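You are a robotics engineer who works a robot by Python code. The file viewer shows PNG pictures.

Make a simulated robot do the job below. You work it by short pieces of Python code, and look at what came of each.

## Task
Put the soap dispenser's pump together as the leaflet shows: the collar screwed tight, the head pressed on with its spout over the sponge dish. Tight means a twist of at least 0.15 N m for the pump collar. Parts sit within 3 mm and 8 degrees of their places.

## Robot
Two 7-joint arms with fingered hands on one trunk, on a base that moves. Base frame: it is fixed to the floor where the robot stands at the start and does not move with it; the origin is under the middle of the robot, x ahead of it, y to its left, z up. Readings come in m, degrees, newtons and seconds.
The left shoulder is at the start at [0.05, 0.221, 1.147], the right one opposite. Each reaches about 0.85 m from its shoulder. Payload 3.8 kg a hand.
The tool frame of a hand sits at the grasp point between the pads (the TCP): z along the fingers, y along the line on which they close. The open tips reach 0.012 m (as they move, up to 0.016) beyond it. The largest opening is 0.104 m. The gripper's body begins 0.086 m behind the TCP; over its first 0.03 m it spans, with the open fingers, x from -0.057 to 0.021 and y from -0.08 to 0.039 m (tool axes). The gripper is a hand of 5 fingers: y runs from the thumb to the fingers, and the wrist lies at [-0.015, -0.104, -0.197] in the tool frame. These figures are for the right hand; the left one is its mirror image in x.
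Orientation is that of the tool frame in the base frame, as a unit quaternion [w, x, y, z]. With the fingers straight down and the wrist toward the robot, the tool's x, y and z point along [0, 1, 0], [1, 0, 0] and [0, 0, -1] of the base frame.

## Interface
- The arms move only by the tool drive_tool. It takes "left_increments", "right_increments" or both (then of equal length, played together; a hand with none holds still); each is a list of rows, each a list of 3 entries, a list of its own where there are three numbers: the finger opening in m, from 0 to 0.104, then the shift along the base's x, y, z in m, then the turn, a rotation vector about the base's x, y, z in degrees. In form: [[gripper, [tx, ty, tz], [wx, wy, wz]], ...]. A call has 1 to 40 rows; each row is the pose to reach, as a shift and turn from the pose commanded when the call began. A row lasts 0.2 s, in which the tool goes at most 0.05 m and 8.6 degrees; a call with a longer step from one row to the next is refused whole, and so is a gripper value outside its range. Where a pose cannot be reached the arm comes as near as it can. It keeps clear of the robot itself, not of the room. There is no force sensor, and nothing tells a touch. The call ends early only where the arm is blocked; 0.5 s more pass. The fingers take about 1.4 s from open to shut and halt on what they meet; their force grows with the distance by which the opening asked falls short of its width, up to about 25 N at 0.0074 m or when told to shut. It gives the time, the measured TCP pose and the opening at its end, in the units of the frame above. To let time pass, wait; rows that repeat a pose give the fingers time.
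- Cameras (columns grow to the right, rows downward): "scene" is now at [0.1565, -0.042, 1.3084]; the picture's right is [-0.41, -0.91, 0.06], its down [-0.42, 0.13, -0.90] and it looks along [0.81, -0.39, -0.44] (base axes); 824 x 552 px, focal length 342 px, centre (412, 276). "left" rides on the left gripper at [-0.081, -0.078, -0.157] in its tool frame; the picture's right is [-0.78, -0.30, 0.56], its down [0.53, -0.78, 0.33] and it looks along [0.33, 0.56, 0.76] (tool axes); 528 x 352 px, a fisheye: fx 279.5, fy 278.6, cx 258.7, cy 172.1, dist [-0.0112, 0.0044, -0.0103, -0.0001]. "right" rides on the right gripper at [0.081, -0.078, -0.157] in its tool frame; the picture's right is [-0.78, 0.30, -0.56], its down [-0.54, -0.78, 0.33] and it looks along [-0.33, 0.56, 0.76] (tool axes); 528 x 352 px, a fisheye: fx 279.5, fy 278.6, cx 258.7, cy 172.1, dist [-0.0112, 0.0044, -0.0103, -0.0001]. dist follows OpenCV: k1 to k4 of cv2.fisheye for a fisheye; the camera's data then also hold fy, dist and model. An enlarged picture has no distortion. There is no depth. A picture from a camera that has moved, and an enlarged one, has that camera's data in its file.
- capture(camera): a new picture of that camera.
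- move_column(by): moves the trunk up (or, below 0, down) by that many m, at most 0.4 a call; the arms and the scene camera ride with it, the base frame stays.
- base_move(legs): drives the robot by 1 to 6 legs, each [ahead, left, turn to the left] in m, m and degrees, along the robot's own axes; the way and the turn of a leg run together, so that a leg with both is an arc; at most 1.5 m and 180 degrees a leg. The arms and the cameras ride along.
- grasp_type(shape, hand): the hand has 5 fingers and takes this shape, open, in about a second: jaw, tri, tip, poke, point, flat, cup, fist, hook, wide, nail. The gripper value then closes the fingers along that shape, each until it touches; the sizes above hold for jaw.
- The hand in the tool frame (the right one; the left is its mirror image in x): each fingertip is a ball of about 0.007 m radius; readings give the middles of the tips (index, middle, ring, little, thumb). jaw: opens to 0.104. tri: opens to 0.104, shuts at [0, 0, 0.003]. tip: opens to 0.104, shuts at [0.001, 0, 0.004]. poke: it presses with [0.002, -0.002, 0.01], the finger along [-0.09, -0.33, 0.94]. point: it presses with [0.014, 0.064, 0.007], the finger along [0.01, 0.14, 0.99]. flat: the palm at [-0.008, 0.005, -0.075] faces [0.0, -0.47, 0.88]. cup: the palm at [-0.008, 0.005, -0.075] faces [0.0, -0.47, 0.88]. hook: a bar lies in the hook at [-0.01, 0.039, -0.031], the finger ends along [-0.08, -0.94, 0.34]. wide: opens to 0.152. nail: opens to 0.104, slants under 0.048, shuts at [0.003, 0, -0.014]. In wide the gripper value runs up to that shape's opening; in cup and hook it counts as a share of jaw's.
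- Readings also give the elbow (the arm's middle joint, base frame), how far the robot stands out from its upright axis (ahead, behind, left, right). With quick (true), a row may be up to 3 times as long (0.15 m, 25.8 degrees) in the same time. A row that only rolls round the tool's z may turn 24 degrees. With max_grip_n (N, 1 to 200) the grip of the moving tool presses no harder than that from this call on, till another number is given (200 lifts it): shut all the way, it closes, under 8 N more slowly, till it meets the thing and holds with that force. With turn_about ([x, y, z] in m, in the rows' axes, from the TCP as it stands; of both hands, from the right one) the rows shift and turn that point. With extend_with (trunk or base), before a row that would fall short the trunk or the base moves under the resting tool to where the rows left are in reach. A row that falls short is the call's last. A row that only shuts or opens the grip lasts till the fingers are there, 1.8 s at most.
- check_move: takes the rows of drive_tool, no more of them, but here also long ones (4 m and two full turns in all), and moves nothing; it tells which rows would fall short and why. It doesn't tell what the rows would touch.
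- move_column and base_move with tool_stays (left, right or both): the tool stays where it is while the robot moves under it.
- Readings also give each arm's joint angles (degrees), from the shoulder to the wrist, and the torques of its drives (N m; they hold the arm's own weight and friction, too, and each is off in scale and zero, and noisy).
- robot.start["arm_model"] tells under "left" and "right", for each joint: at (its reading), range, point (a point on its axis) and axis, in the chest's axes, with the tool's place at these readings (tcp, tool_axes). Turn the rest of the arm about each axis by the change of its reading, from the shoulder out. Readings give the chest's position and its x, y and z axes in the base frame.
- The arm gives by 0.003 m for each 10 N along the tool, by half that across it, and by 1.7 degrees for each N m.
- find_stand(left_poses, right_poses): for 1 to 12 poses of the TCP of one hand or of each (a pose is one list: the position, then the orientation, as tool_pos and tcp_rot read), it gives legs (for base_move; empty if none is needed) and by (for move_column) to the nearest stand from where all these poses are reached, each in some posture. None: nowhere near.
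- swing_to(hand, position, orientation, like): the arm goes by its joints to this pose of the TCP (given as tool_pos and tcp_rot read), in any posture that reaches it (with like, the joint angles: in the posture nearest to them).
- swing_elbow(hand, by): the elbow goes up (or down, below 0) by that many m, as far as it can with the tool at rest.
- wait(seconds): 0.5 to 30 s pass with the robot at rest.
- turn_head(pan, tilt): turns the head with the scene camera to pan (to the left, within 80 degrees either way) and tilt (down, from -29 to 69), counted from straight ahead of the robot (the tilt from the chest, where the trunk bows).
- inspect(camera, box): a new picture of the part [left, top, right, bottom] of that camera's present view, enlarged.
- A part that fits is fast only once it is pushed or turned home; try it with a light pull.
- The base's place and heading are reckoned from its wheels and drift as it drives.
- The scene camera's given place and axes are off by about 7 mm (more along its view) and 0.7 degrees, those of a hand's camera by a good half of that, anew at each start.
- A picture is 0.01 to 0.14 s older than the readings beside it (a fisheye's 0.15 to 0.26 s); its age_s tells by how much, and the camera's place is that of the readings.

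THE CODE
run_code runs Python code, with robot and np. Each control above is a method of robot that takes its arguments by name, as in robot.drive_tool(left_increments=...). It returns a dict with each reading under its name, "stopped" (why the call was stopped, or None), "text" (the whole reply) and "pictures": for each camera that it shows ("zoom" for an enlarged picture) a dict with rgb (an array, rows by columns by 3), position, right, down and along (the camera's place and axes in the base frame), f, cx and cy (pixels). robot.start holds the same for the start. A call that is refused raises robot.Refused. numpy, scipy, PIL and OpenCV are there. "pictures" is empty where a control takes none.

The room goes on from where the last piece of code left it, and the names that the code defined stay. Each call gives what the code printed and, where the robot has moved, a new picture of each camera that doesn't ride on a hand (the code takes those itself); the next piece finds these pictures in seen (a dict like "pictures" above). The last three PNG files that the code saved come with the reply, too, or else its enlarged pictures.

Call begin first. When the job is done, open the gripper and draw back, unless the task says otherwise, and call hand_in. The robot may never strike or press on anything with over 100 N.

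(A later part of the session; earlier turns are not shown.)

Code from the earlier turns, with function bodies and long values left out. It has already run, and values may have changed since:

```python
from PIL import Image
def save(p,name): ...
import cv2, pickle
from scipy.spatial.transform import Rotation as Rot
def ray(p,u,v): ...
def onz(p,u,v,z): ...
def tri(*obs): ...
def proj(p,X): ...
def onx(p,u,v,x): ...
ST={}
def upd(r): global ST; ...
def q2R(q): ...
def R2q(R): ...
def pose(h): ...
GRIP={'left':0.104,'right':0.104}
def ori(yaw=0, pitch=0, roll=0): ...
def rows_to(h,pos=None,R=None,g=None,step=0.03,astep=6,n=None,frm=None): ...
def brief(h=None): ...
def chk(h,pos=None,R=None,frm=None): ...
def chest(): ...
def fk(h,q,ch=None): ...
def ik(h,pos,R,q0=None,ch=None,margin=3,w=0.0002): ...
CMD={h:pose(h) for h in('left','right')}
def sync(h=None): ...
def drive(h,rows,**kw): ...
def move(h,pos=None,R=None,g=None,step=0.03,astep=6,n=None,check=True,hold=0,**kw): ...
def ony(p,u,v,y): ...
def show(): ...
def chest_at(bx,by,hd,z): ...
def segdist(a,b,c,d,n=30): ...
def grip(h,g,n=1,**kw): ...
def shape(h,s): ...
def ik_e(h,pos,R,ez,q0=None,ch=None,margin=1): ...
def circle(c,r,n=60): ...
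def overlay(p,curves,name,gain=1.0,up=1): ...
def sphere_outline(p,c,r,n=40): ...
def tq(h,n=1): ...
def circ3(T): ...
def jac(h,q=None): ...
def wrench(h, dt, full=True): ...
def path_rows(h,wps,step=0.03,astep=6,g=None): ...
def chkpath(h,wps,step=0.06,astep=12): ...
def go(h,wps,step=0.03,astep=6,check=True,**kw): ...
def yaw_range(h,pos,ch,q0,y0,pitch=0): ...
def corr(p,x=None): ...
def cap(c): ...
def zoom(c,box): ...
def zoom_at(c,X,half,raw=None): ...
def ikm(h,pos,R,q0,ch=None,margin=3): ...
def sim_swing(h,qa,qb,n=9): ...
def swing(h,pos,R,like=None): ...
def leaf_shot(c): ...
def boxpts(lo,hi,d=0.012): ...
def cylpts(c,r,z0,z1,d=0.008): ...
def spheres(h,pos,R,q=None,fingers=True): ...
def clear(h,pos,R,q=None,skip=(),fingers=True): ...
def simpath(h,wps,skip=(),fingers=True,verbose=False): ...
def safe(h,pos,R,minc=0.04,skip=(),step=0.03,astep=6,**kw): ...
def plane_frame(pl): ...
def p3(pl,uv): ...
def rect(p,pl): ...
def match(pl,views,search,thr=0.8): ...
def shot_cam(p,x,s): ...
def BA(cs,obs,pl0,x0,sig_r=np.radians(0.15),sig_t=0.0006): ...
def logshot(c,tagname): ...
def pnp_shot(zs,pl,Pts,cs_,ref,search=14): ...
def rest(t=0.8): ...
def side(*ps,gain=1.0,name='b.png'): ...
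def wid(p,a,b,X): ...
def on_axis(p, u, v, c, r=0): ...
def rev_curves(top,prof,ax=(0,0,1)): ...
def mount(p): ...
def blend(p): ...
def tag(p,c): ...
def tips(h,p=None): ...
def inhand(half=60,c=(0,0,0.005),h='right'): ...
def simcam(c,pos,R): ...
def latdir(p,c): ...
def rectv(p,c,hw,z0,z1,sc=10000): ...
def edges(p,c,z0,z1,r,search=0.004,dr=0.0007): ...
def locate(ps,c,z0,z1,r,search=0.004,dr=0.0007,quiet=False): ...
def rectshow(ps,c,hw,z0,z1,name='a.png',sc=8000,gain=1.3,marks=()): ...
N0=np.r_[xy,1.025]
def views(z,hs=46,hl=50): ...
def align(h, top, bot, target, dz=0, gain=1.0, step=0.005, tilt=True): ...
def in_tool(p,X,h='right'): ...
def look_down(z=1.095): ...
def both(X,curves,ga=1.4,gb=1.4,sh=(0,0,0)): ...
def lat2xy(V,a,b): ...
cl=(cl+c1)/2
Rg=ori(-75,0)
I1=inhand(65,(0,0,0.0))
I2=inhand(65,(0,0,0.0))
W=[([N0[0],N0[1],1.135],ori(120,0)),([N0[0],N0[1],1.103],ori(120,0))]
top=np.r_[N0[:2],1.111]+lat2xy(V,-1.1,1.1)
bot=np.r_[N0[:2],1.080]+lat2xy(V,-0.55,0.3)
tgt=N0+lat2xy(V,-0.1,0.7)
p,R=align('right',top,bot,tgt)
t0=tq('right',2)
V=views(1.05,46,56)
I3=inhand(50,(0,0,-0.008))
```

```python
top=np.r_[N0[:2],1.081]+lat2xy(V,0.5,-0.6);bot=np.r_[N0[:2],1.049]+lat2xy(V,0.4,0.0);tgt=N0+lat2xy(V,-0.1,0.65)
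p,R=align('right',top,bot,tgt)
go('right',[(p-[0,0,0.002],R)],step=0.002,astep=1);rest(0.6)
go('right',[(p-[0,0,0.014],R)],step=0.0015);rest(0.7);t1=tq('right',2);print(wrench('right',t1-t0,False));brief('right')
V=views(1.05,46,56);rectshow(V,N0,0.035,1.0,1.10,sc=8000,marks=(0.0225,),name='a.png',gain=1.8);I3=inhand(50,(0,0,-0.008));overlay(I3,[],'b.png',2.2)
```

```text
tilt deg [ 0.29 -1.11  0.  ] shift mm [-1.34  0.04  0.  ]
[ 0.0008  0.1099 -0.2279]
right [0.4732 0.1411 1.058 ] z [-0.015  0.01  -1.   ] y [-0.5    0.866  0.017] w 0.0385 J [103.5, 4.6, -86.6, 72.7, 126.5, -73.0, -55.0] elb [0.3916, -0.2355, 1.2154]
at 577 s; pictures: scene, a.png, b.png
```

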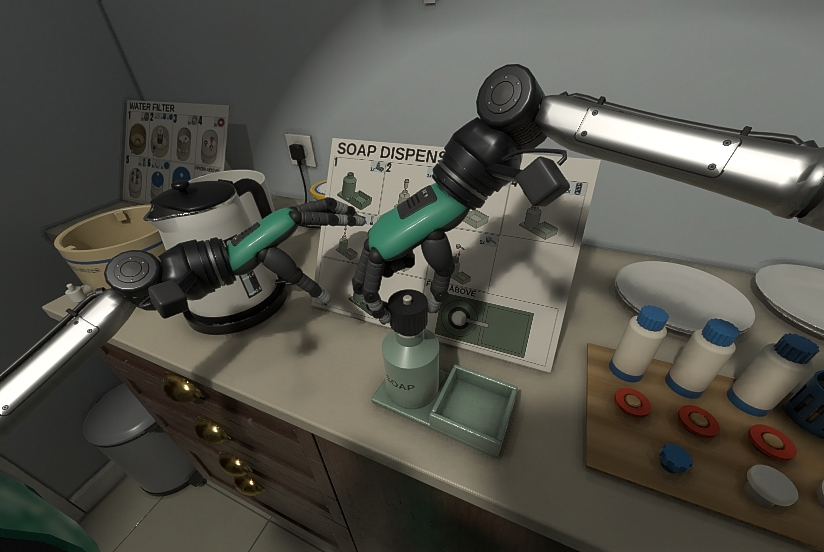

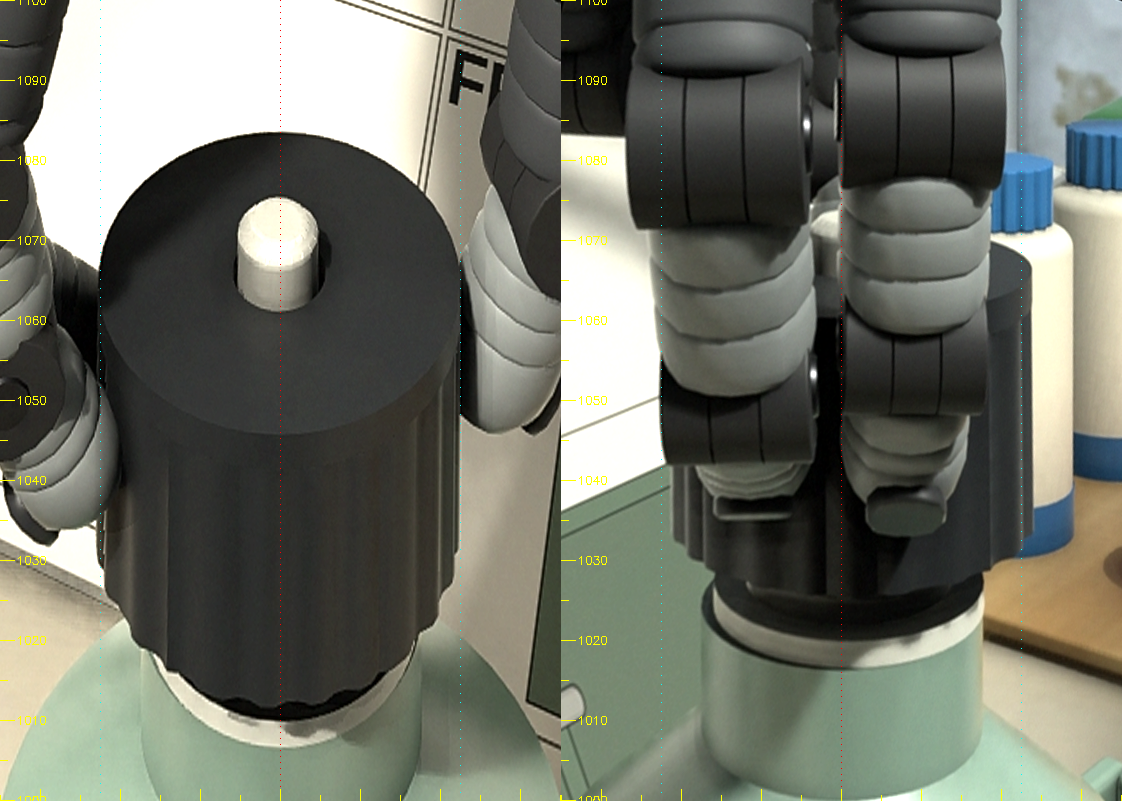

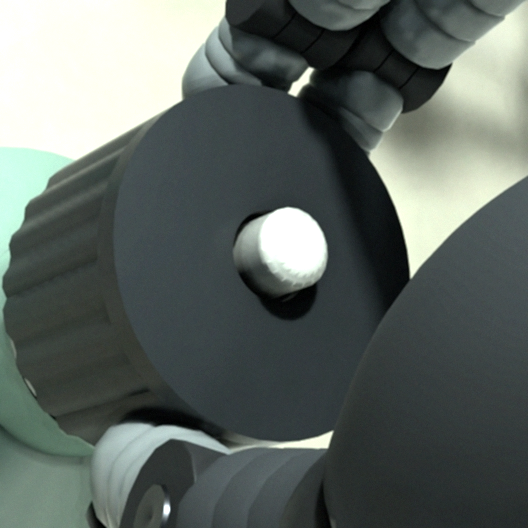

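```python
p=CMD['right'][0]+lat2xy(V,0.35,-1.1)
go('right',[(p-[0,0,0.002],None)],step=0.002);rest(0.6);t0=tq('right',3)
for dz in np.arange(0.005,0.028,0.002):
    go('right',[(p-[0,0,dz],None)],step=0.001);t1=tq('right',2);F=wrench('right',t1-t0,False);print(round(p[2]-dz,4),pose('right')[0],F.round(2))
    if F[2]<-1.5: break
V=views(1.04,46,50);rectshow(V,N0,0.035,0.99,1.09,sc=8000,marks=(0.0225,),name='a.png',gain=1.8);I3=inhand(50,(0,0,-0.008));overlay(I3,[],'b.png',2.2)
```

```text
1.053 [0.4744 0.1409 1.0524] [-0.1   0.07 -0.16]
1.051 [0.4738 0.1409 1.051 ] [-0.11  0.08 -0.12]
1.049 [0.4727 0.1409 1.0486] [-0.16  0.08 -0.19]
1.047 [0.4743 0.1414 1.0467] [-0.01  0.05 -0.02]
1.045 [0.4755 0.141  1.0456] [ 0.01 -0.05  0.05]
1.043 [0.4736 0.1406 1.0417] [-0.32  0.25 -0.43]
1.041 [0.4743 0.1403 1.0423] [ 0.5   0.38 -0.6 ]
1.039 [0.4747 0.1409 1.0394] [ 0.27  0.02 -4.24]
at 594 s; pictures: scene, a.png, b.png
```

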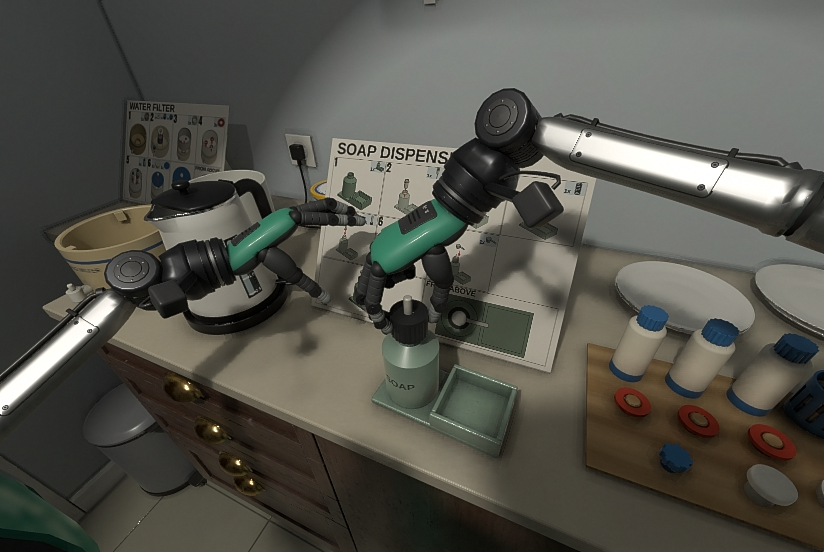

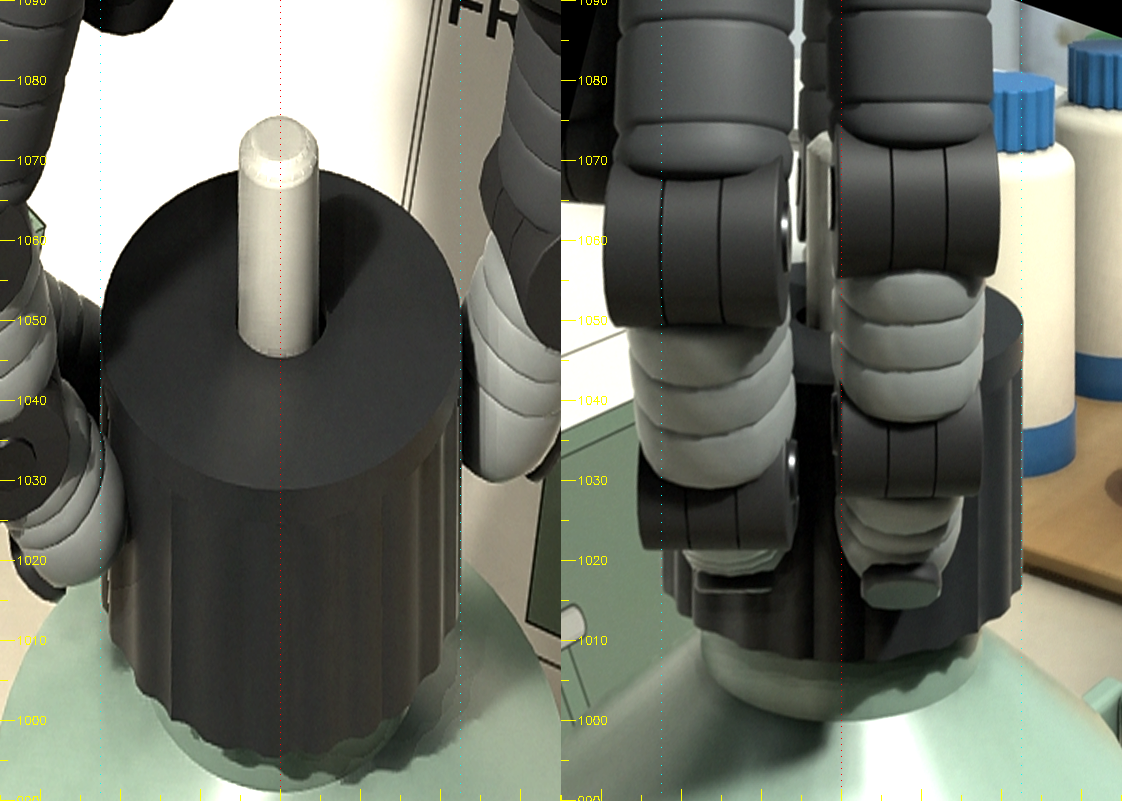

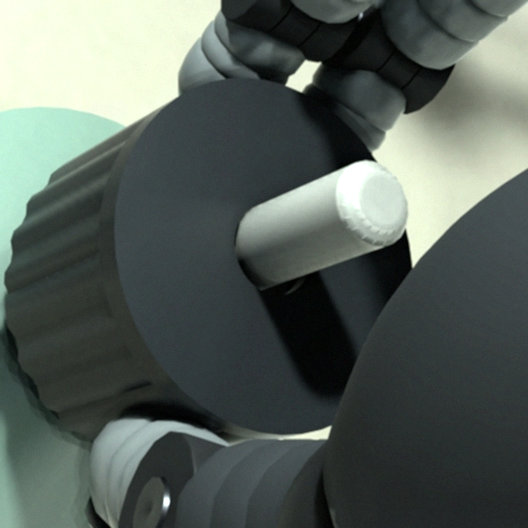

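```python
def yaw_of(R):
    y=R.apply([0,1,0]);return np.degrees(np.arctan2(y[1],y[0]))
def twist(h,ang,dz=0,ctool=(0,-0.0016,0),astep=5,g=None,**kw):
    p0,R0=CMD[h];c=p0+R0.apply(ctool);n=int(np.ceil(abs(ang)/astep));rows=[]
    for i in range(1,n+1):
        a=ang*i/n;D=Rot.from_euler('z',a,degrees=True)
        rows.append([GRIP[h] if g is None else g,(c+D.apply(p0-c)-p0+[0,0,dz*i/n]).tolist(),[0,0,a]])
    t=robot.check_move(**{h+'_increments':rows})['text']
    if 'would fall short' in t: print(t);raise Exception('short')
    return drive(h,rows,**kw)
def disp_view():
    return zoom_at('scene',[N0[0],N0[1]-0.04,0.975],90)
D0=disp_view()
twist('right',-40,-0.0002);rest(0.6);brief('right');print(CMD['right'][0],tq('right',2))
V=views(1.04,46,50);rectshow(V,N0,0.035,0.99,1.09,sc=8000,marks=(0.0225,),name='a.png',gain=1.8);I4=inhand(50,(0,0,-0.008));side(I3,I4,gain=2.2)
```

```text
right [0.4751 0.1409 1.0398] z [ 0.002  0.018 -1.   ] y [0.177 0.984 0.018] w 0.0371 J [114.1, 13.6, -100.3, 95.2, 108.5, -44.7, -2.1] elb [0.3756, -0.2818, 1.2658]
[0.476  0.1396 1.0388] [13.105  1.595  5.585 -1.01  -0.12   0.48   0.04 ]
at 598 s; pictures: scene, a.png, b.png
```

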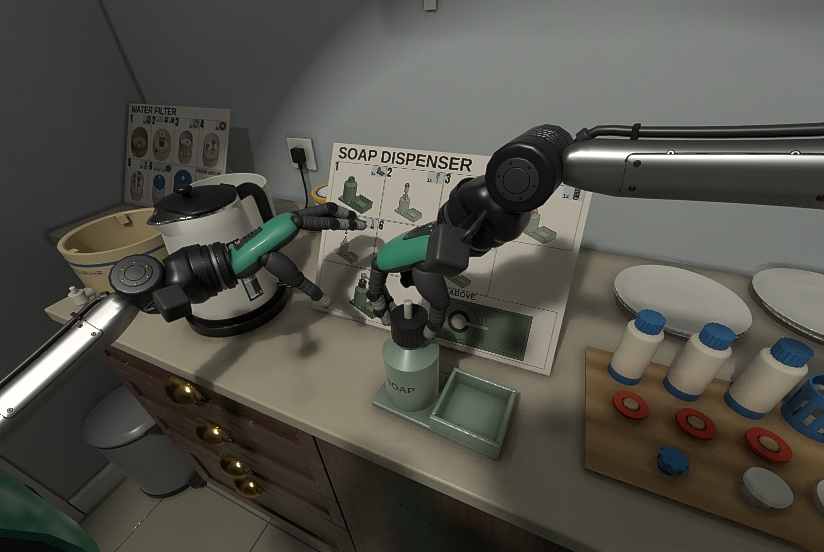

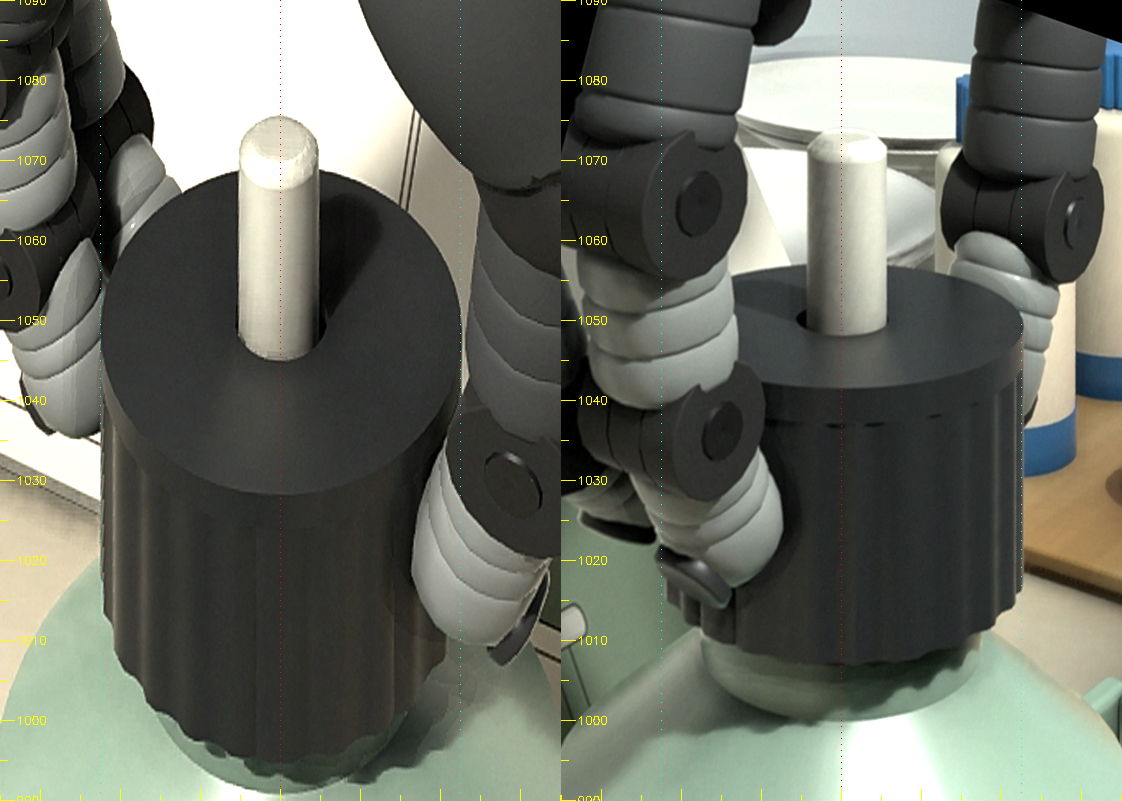

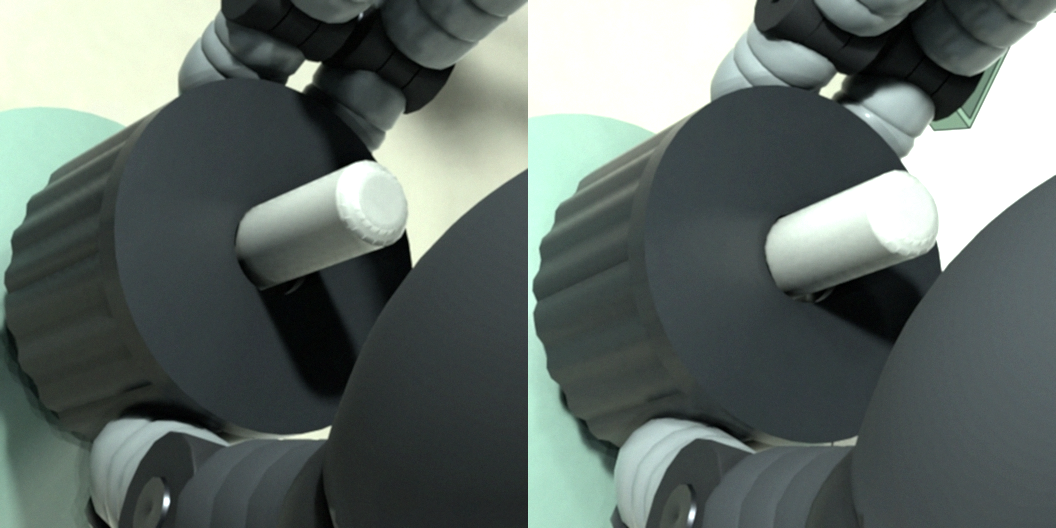

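```python
twist('right',-80,-0.0009);rest(0.6);brief('right');ta=tq('right',3)
V=views(1.04,46,50);rectshow(V,N0,0.035,0.99,1.09,sc=8000,marks=(0.0225,),name='a.png',gain=1.8);I4=inhand(50,(0,0,-0.008));side(I3,I4,gain=2.2)
grip('right',0.062);tb=tq('right',3);print(wrench('right',ta-tb).round(3),wrench('right',ta-tb,False).round(2),(ta-tb).round(3))
V=views(1.04,46,50);rectshow(V,N0,0.035,0.99,1.09,sc=8000,marks=(0.0225,),name='c.png',gain=1.8)
```

```text
right [0.4756 0.1381 1.0383] z [ 0.014  0.006 -1.   ] y [ 1.    -0.     0.014] w 0.0392 J [127.8, -3.9, -104.8, 97.5, 81.7, -76.1, 102.9] elb [0.351, -0.1917, 1.3258]
[ 0.604  1.008 -2.392  0.074 -0.031 -0.001] [ 0.75  1.31 -2.39] [-0.67  -0.52  -0.503  0.187  0.067  0.263  0.067]
at 607 s; pictures: scene, a.png, b.png, c.png
```

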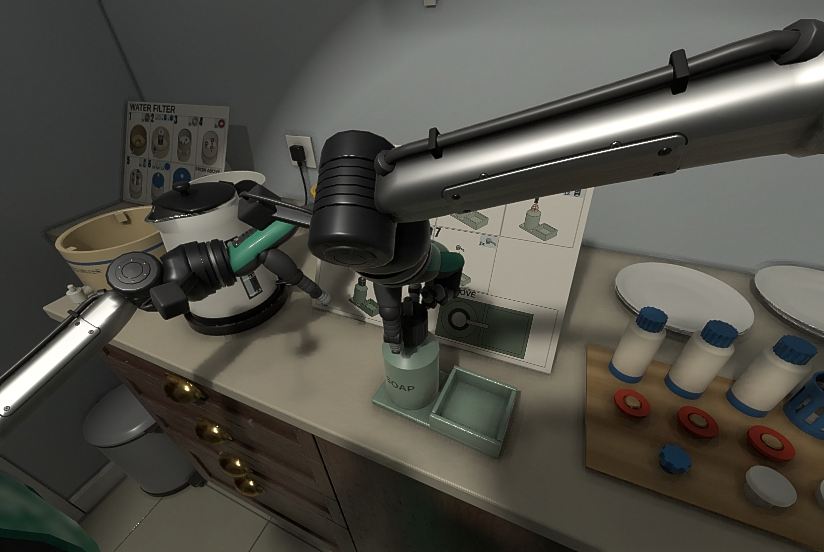

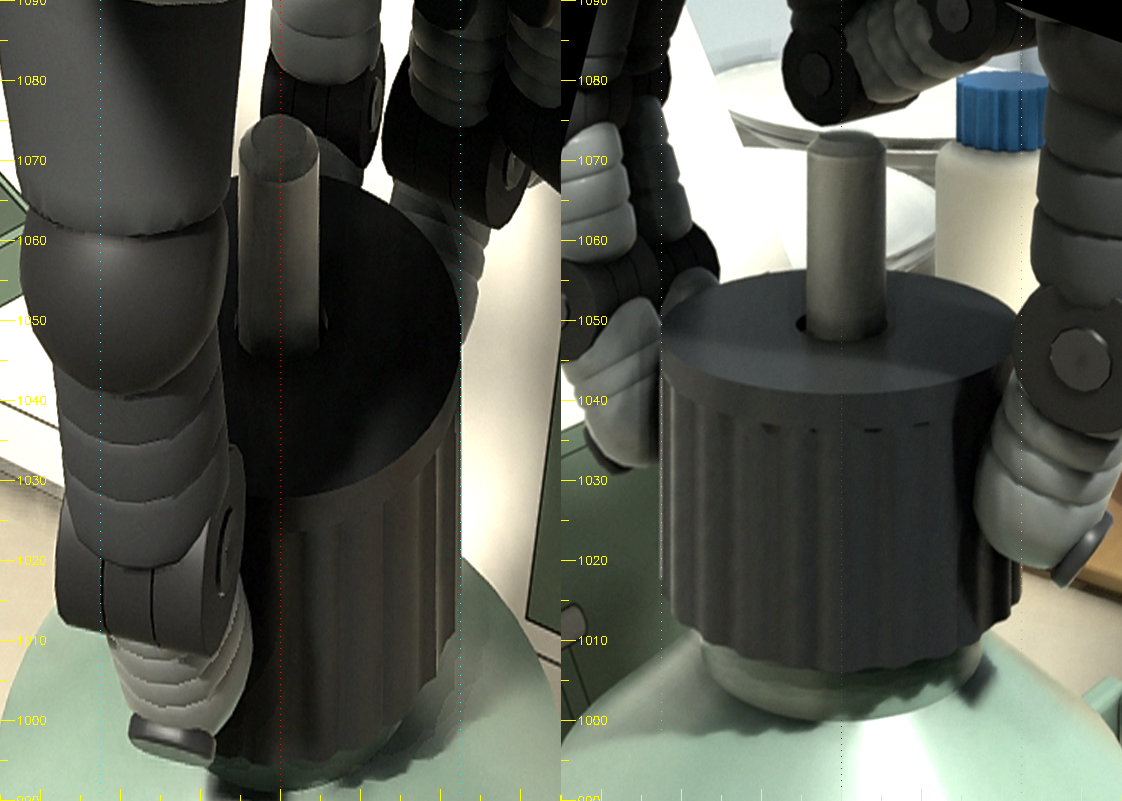

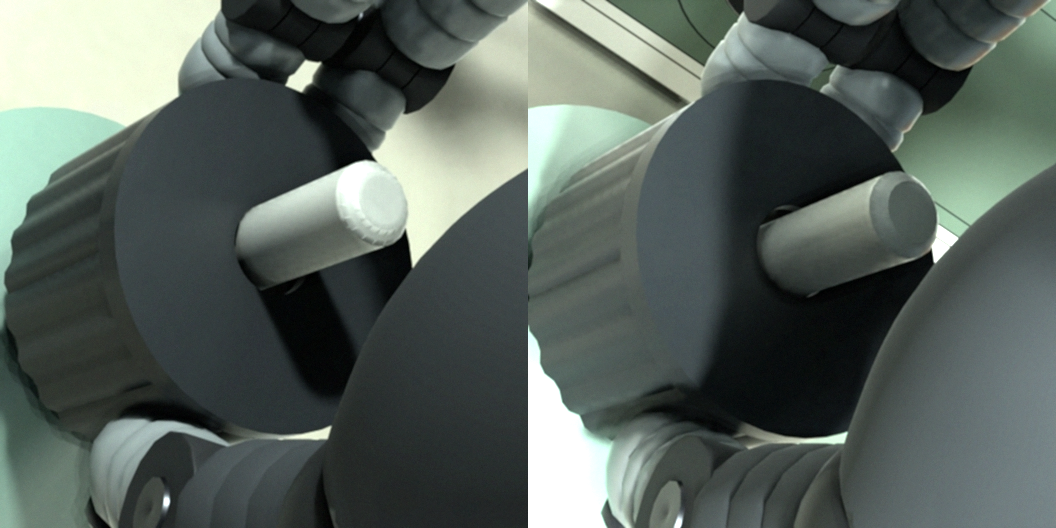

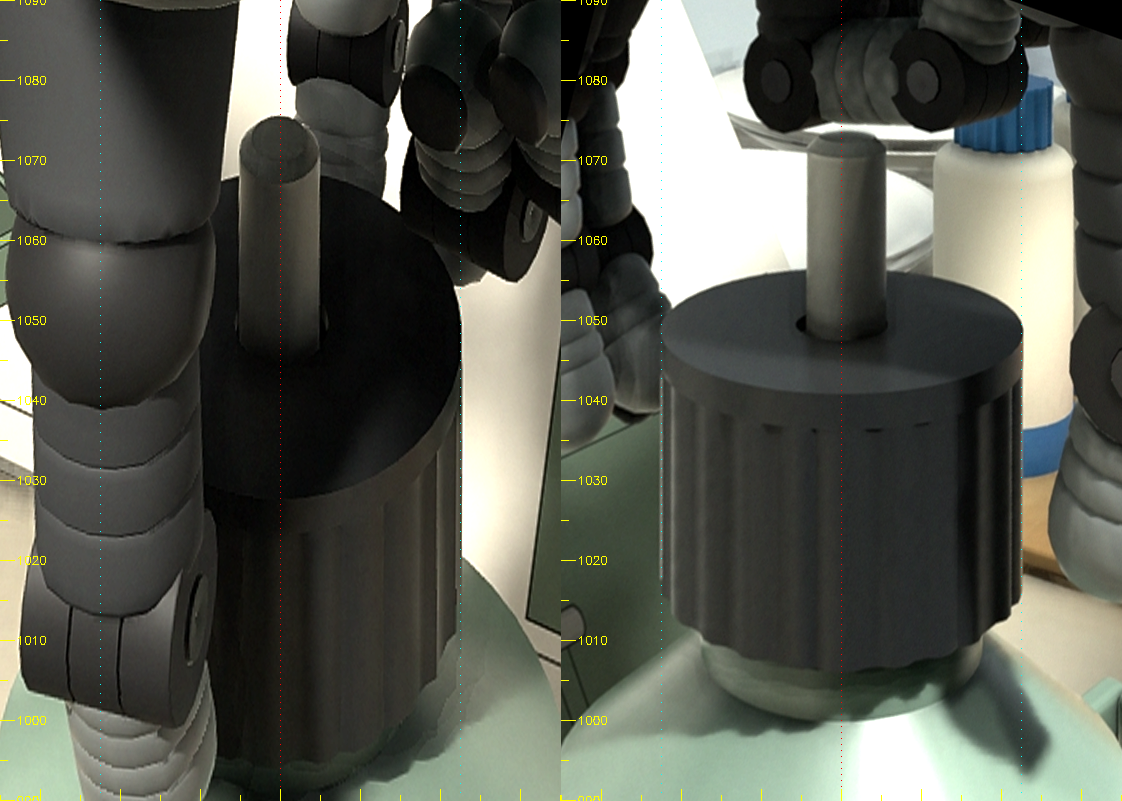

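```python
def collar_top(p):
    # mean of the far and near rim heights seen in the left view, from the far edge at +-8..14 mm
    im,s,z=rectv(p,N0,0.016,1.045,1.062,20000);g=cv2.GaussianBlur(im.astype('float32').mean(2),(0,0),1.5)
    G=-np.gradient(g,axis=0);o=[]
    for j in np.where((np.abs(s)>0.007)&(np.abs(s)<0.013))[0][::8]:
        i=G[:,j].argmax();el=(p['position'][2]-z[i])/np.linalg.norm(p['position'][:2]-N0[:2]);o.append(z[i]-np.sqrt(0.0226**2-s[j]**2)*el)
    return np.median(o)
print('top',collar_top(V[1]))
def dish_corner():
    Z=zoom_at('scene',[0.432,0.012,0.935],46);return Z
AX=np.array([N0[0]+0.0005,N0[1]-0.0007])
def regrip(yaw,ztop,N=6):
    R=ori(yaw,0);pos=np.r_[AX,ztop-0.0105]-R.apply([0,-0.001,0])
    go('right',[(pos,R)],step=0.01,astep=8,g=0.062);rest(0.5)
    grip('right',0.0,max_grip_n=N)
def stroke(yaw0,ang,ztop,N=6):
    regrip(yaw0,ztop,N)
    twist('right',ang,0.003*ang/360,ctool=(0,-0.001,0),astep=6);ta=tq('right',3)
    grip('right',0.062);tb=tq('right',3)
    Vl=zoom_at('left',np.r_[N0[:2],1.04],50);zt=collar_top(Vl);W=wrench('right',ta-tb)
    print('top',round(zt,5),'wrench',W.round(3));return zt,W
zt=collar_top(V[1]);DC=[dish_corner()]
for i in range(3):
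    zn,W=stroke(125,-120,zt);DC.append(dish_corner())
    if zt-zn<0.0006 or abs(W[5])>0.08: zt=zn;break
    zt=zn
V=views(1.04,46,50);rectshow(V,N0,0.035,0.99,1.09,sc=8000,marks=(0.0225,),name='a.png',gain=1.8)
Image.fromarray(np.hstack([d['rgb'][100:450,250:600] for d in DC])).save('b.png')
```

```text
top 1.0493688657170348
top 1.04842 wrench [-0.699 -0.26  -0.26   0.253 -0.023  0.145]
at 622 s; pictures: scene, a.png, b.png
```

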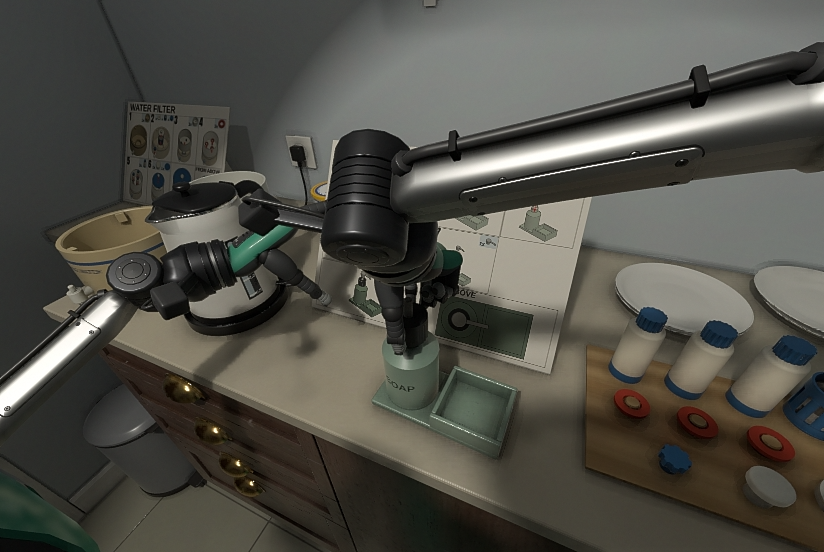

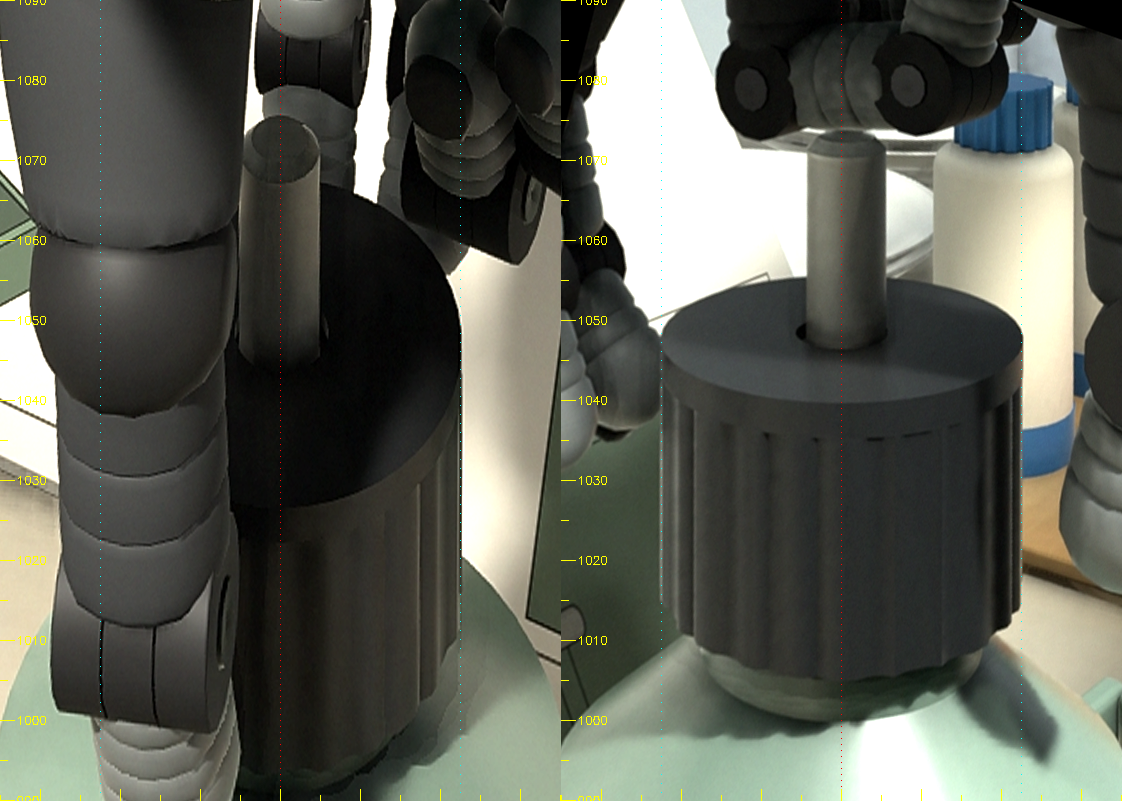

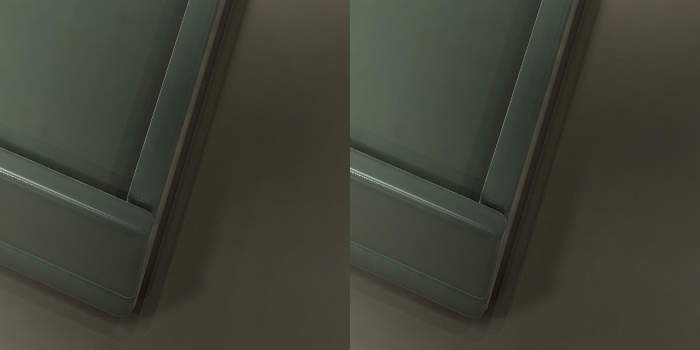

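```python
DC=[dish_corner()]
for i in range(3):
    zn,W=stroke(125,-120,zt);DC.append(dish_corner())
    if zt-zn<0.0007: zt=zn;break
    zt=zn
V=views(1.04,46,50);rectshow(V,N0,0.035,0.99,1.09,sc=8000,marks=(0.0225,),name='a.png',gain=1.8)
Image.fromarray(np.hstack([d['rgb'][100:450,250:600] for d in DC])).save('b.png')
```

```text
top 1.04739 wrench [-0.307  2.639 -0.848 -0.011  0.014 -0.056]
top 1.04619 wrench [-1.648  1.249 -0.24   0.114  0.028  0.069]
top 1.04536 wrench [-0.427  1.934  0.205  0.233 -0.133  0.044]
at 666 s; pictures: scene, a.png, b.png
```

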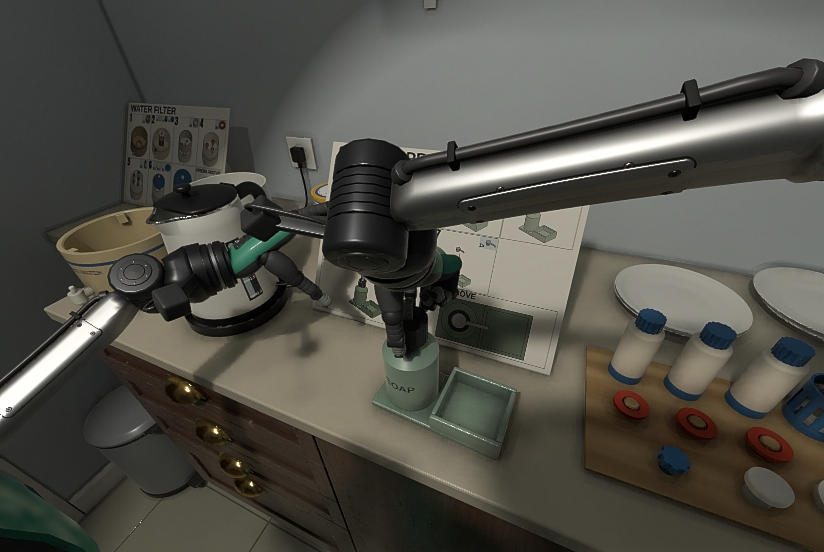

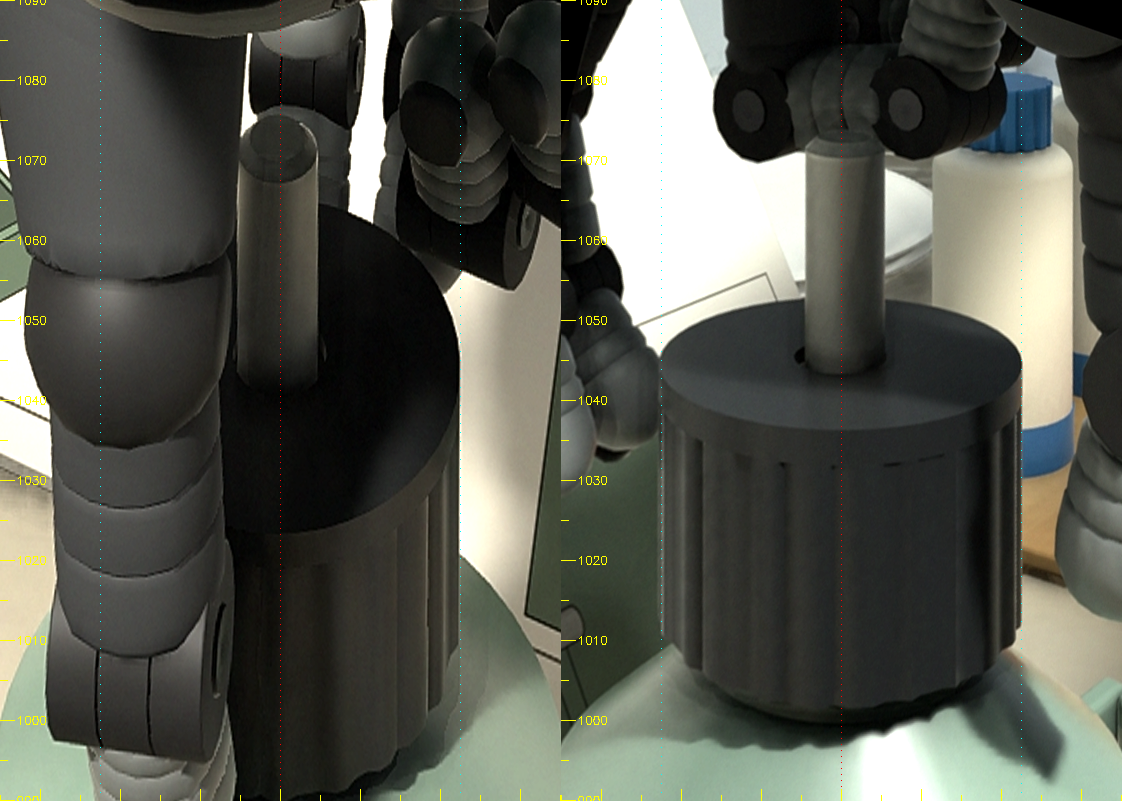

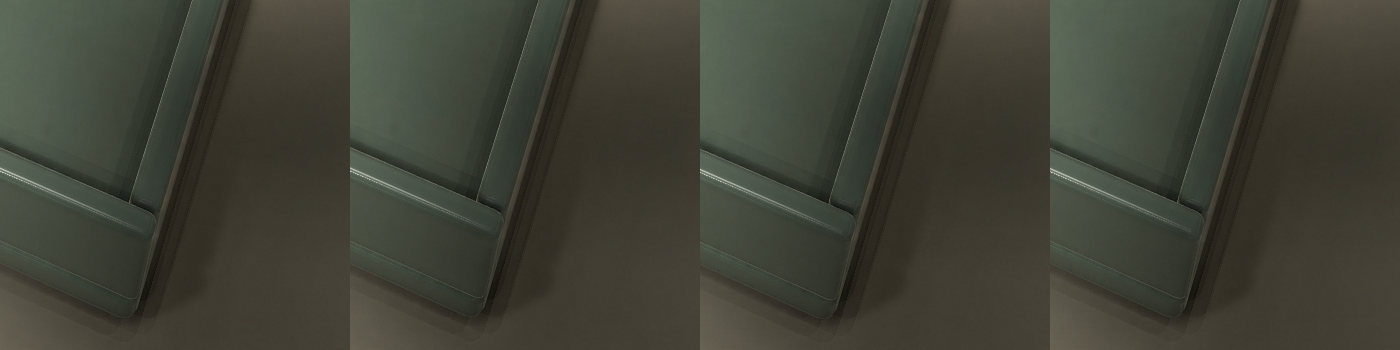

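```python
def topdown(p,c,z,hw,sc=5000):
    s=np.arange(-int(hw*sc),int(hw*sc)+1)/sc
    P=np.stack([c[0]-s[:,None]+0*s[None,:],c[1]-s[None,:]+0*s[:,None],np.full((len(s),len(s)),z)],-1)
    uv=proj(p,P.reshape(-1,3)).reshape(len(s),len(s),2).astype('float32')
    return cv2.remap(np.asarray(p['rgb']).astype('uint8'),uv[...,0],uv[...,1],cv2.INTER_CUBIC)
def hp(im):
    g=np.log(im.astype('float32').mean(2)+8);return cv2.GaussianBlur(g,(0,0),1)-cv2.GaussianBlur(g,(0,0),6)
DCc=np.array([0.437,0.016,0.935])
def dish_img():
    return topdown(zoom_at('scene',DCc,60),DCc,0.935,0.04)
DREF=dish_img()
def dish_shift():
    im=dish_img();c=cv2.matchTemplate(hp(im),hp(DREF)[130:270,130:270],cv2.TM_CCOEFF_NORMED);_,mx,_,(i,j)=cv2.minMaxLoc(c)
    return np.array([-(j-130),-(i-130)])/5,round(mx,2)
def flutes():
    # unwrap the collar's lower side in the hand camera (tool frame), for slip
    Z=inhand(60,(0,0,0.003));t,R=Z['tools']['right'];a=np.radians(np.arange(-60,30,0.25));zz=np.arange(-0.003,0.021,0.0002)
    P=np.stack([0.0226*np.cos(a)[None,:]+0*zz[:,None],-0.001+0.0226*np.sin(a)[None,:]+0*zz[:,None],zz[:,None]+0*a[None,:]],-1)
    uv=proj(Z,t+R.apply(P.reshape(-1,3))).reshape(len(zz),len(a),2).astype('float32')
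    im=cv2.remap(np.asarray(Z['rgb']).astype('uint8'),uv[...,0],uv[...,1],cv2.INTER_CUBIC).astype(float);return np.clip(im*110/np.median(im),0,255).astype('uint8')
regrip(125,zt,N=14);rest(0.5);FL=[flutes()];print(ST['right_grip_width'],dish_shift())
for i in range(8):
    twist('right',-15,-0.00015,ctool=(0,-0.001,0),astep=4);t=tq('right',2);FL.append(flutes());d,m=dish_shift()
    print(i,round(yaw_of(pose('right')[1]),1),round(yaw_of(CMD['right'][1]),1),'dish mm',d,m,t.round(2))
    if np.linalg.norm(d)>2.5: break
Image.fromarray(np.vstack(FL)).save('a.png');Image.fromarray(np.hstack([DREF,dish_img()])).save('b.png')
```

```text
0.0357 (array([ 0. , -0.2]), 0.97)
0 109.8 110.0 dish mm [0. 0.] 0.98 [15.06  1.43  6.38  0.91  0.31 -0.1   0.1 ]
1 95.0 95.0 dish mm [0. 0.] 0.97 [14.34  0.34  6.74  0.87  0.58  0.21  0.14]
2 79.8 80.0 dish mm [0. 0.] 0.97 [14.1   0.76  6.86  0.43  0.4   0.4   0.16]
3 64.9 65.0 dish mm [0. 0.] 0.97 [13.73  2.    6.75 -0.9  -0.17  0.61  0.08]
4 50.0 50.0 dish mm [ 0.  -0.2] 0.97 [13.12  2.32  6.7  -1.76 -0.37  0.53  0.07]
5 35.0 35.0 dish mm [-0.2 -0.2] 0.95 [12.22  1.77  6.58 -1.1  -0.06  0.56  0.12]
6 19.7 20.0 dish mm [-0.2  0. ] 0.97 [12.51  2.5   6.9  -1.6  -0.32  0.55  0.15]
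7 4.9 5.0 dish mm [ 0.  -0.2] 0.96 [11.89  2.92  6.56 -1.85 -0.41  0.48  0.16]
at 690 s; pictures: scene, a.png, b.png
```

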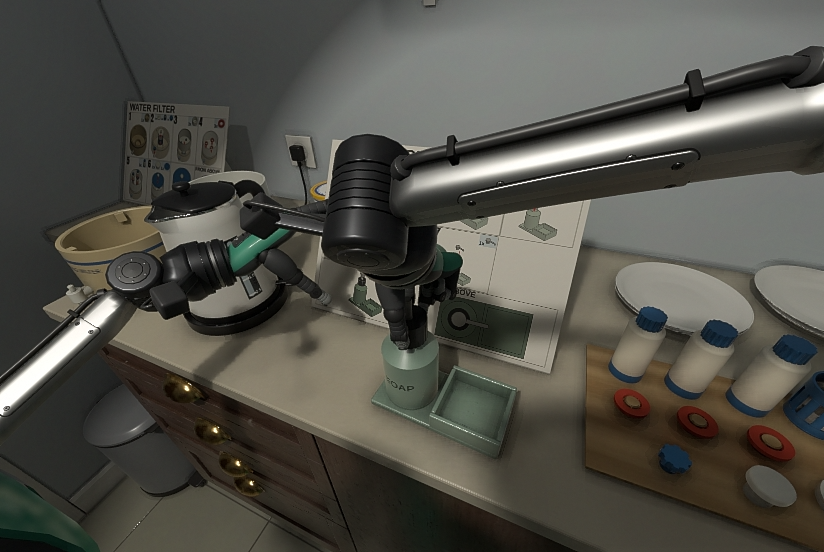

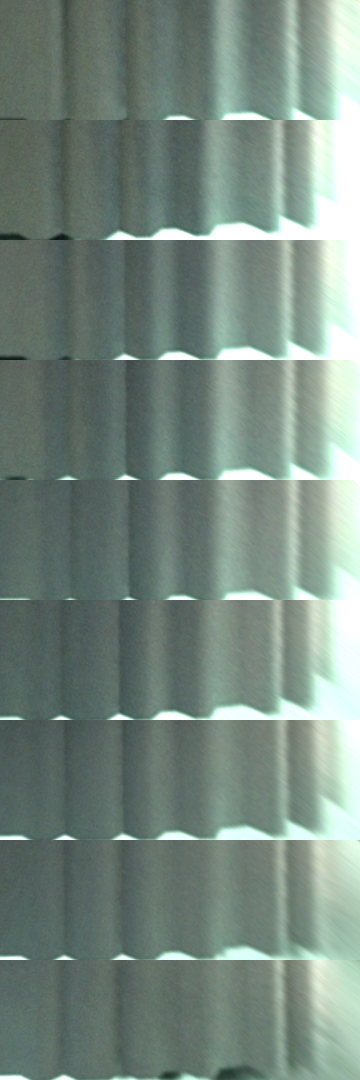

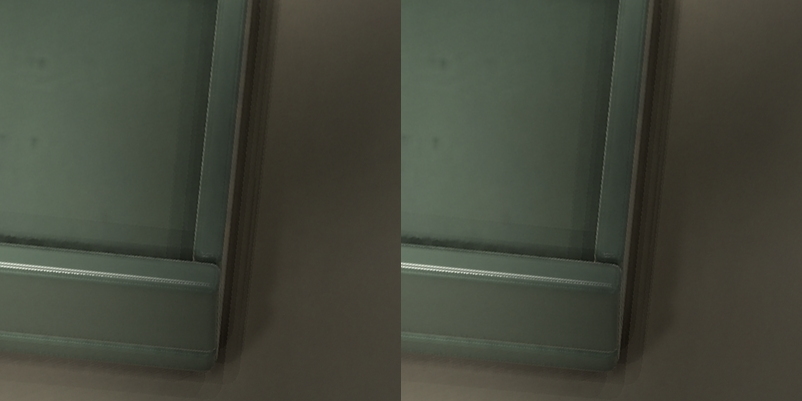

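```python
grip('right',0.062);rest(0.8)
V=views(1.04,46,50);zn=collar_top(V[1]);print(zt,zn);zt=zn
rectshow(V,N0,0.035,0.99,1.09,sc=8000,marks=(0.0225,),name='a.png',gain=1.8)
```

```text
1.0453606806657478 1.0440961707175211
at 692 s; pictures: scene, a.png
```

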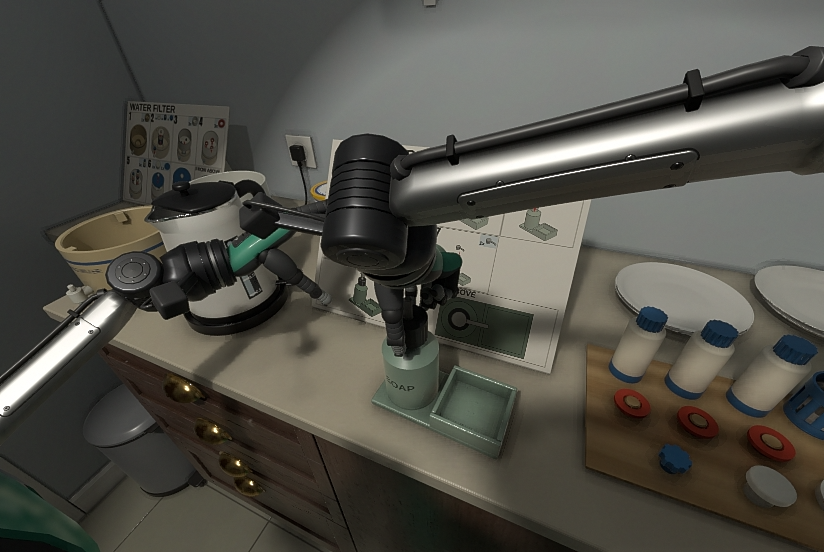

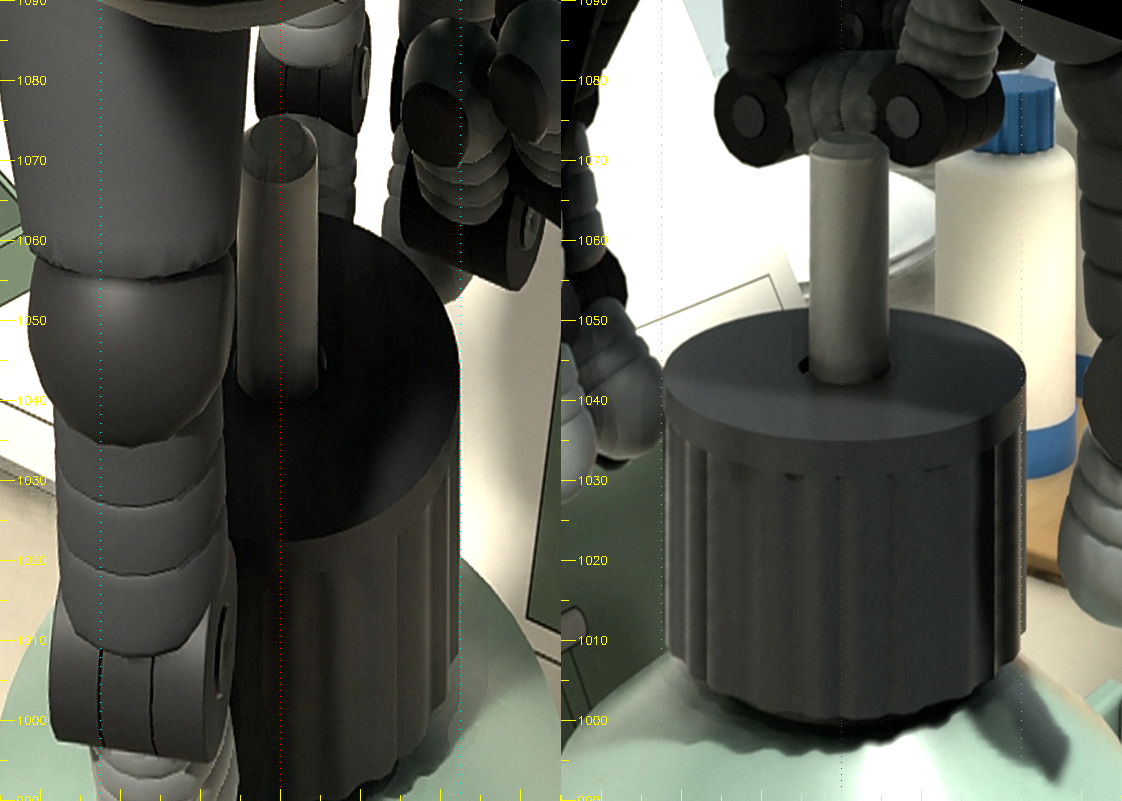

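```python
regrip(110,zt,N=14);rest(0.5);FL=[flutes()];print(ST['right_grip_width'],dish_shift(),tq('right',2).round(2))
for i in range(10):
    twist('right',-6,-0.00006,ctool=(0,-0.001,0),astep=2);t=tq('right',2);FL.append(flutes());d,m=dish_shift()
    print(i,round(yaw_of(pose('right')[1]),1),round(yaw_of(CMD['right'][1]),1),'dish mm',d,m,t.round(2))
    if np.linalg.norm(d)>2.5: break
Image.fromarray(np.vstack([f[40:] for f in FL])).resize((720,len(FL)*80)).save('a.png');Image.fromarray(np.hstack([DREF,dish_img()])).save('b.png')
```

```text
0.0369 (array([-0.2,  0. ]), 0.96) [15.95  0.82  7.6   0.61  0.4   0.54  0.06]
0 103.9 104.0 dish mm [-0.2  0. ] 0.97 [15.53  1.93  7.15 -0.12  0.1   0.44  0.04]
1 98.0 98.0 dish mm [ 0.  -0.2] 0.95 [15.15  1.06  7.2  -0.06  0.2   0.52  0.06]
2 92.1 92.0 dish mm [-0.2  0. ] 0.96 [14.62  0.86  7.07 -0.01  0.1   0.61  0.08]
3 86.2 86.0 dish mm [ 0.  -0.2] 0.95 [14.63  1.44  7.27 -0.4   0.03  0.64  0.08]
4 80.1 80.0 dish mm [-0.2  0. ] 0.96 [14.51  1.24  7.27 -0.72 -0.05  0.76  0.05]
5 74.1 74.0 dish mm [-0.2  0. ] 0.96 [14.24  1.43  7.19 -0.88 -0.15  0.74  0.08]
6 68.1 68.0 dish mm [ 0.  -0.2] 0.95 [13.68  1.45  6.76 -0.58  0.02  0.53  0.1 ]
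7 62.2 62.0 dish mm [-0.2  0. ] 0.96 [13.55  1.99  6.74 -1.29 -0.3   0.68  0.05]
8 55.9 56.0 dish mm [-0.2  0. ] 0.97 [13.46  2.56  6.68 -1.8  -0.38  0.6   0.06]
9 50.0 50.0 dish mm [0. 0.] 0.96 [13.1   2.37  6.6  -1.92 -0.46  0.55  0.07]
at 719 s; pictures: scene, a.png, b.png
```

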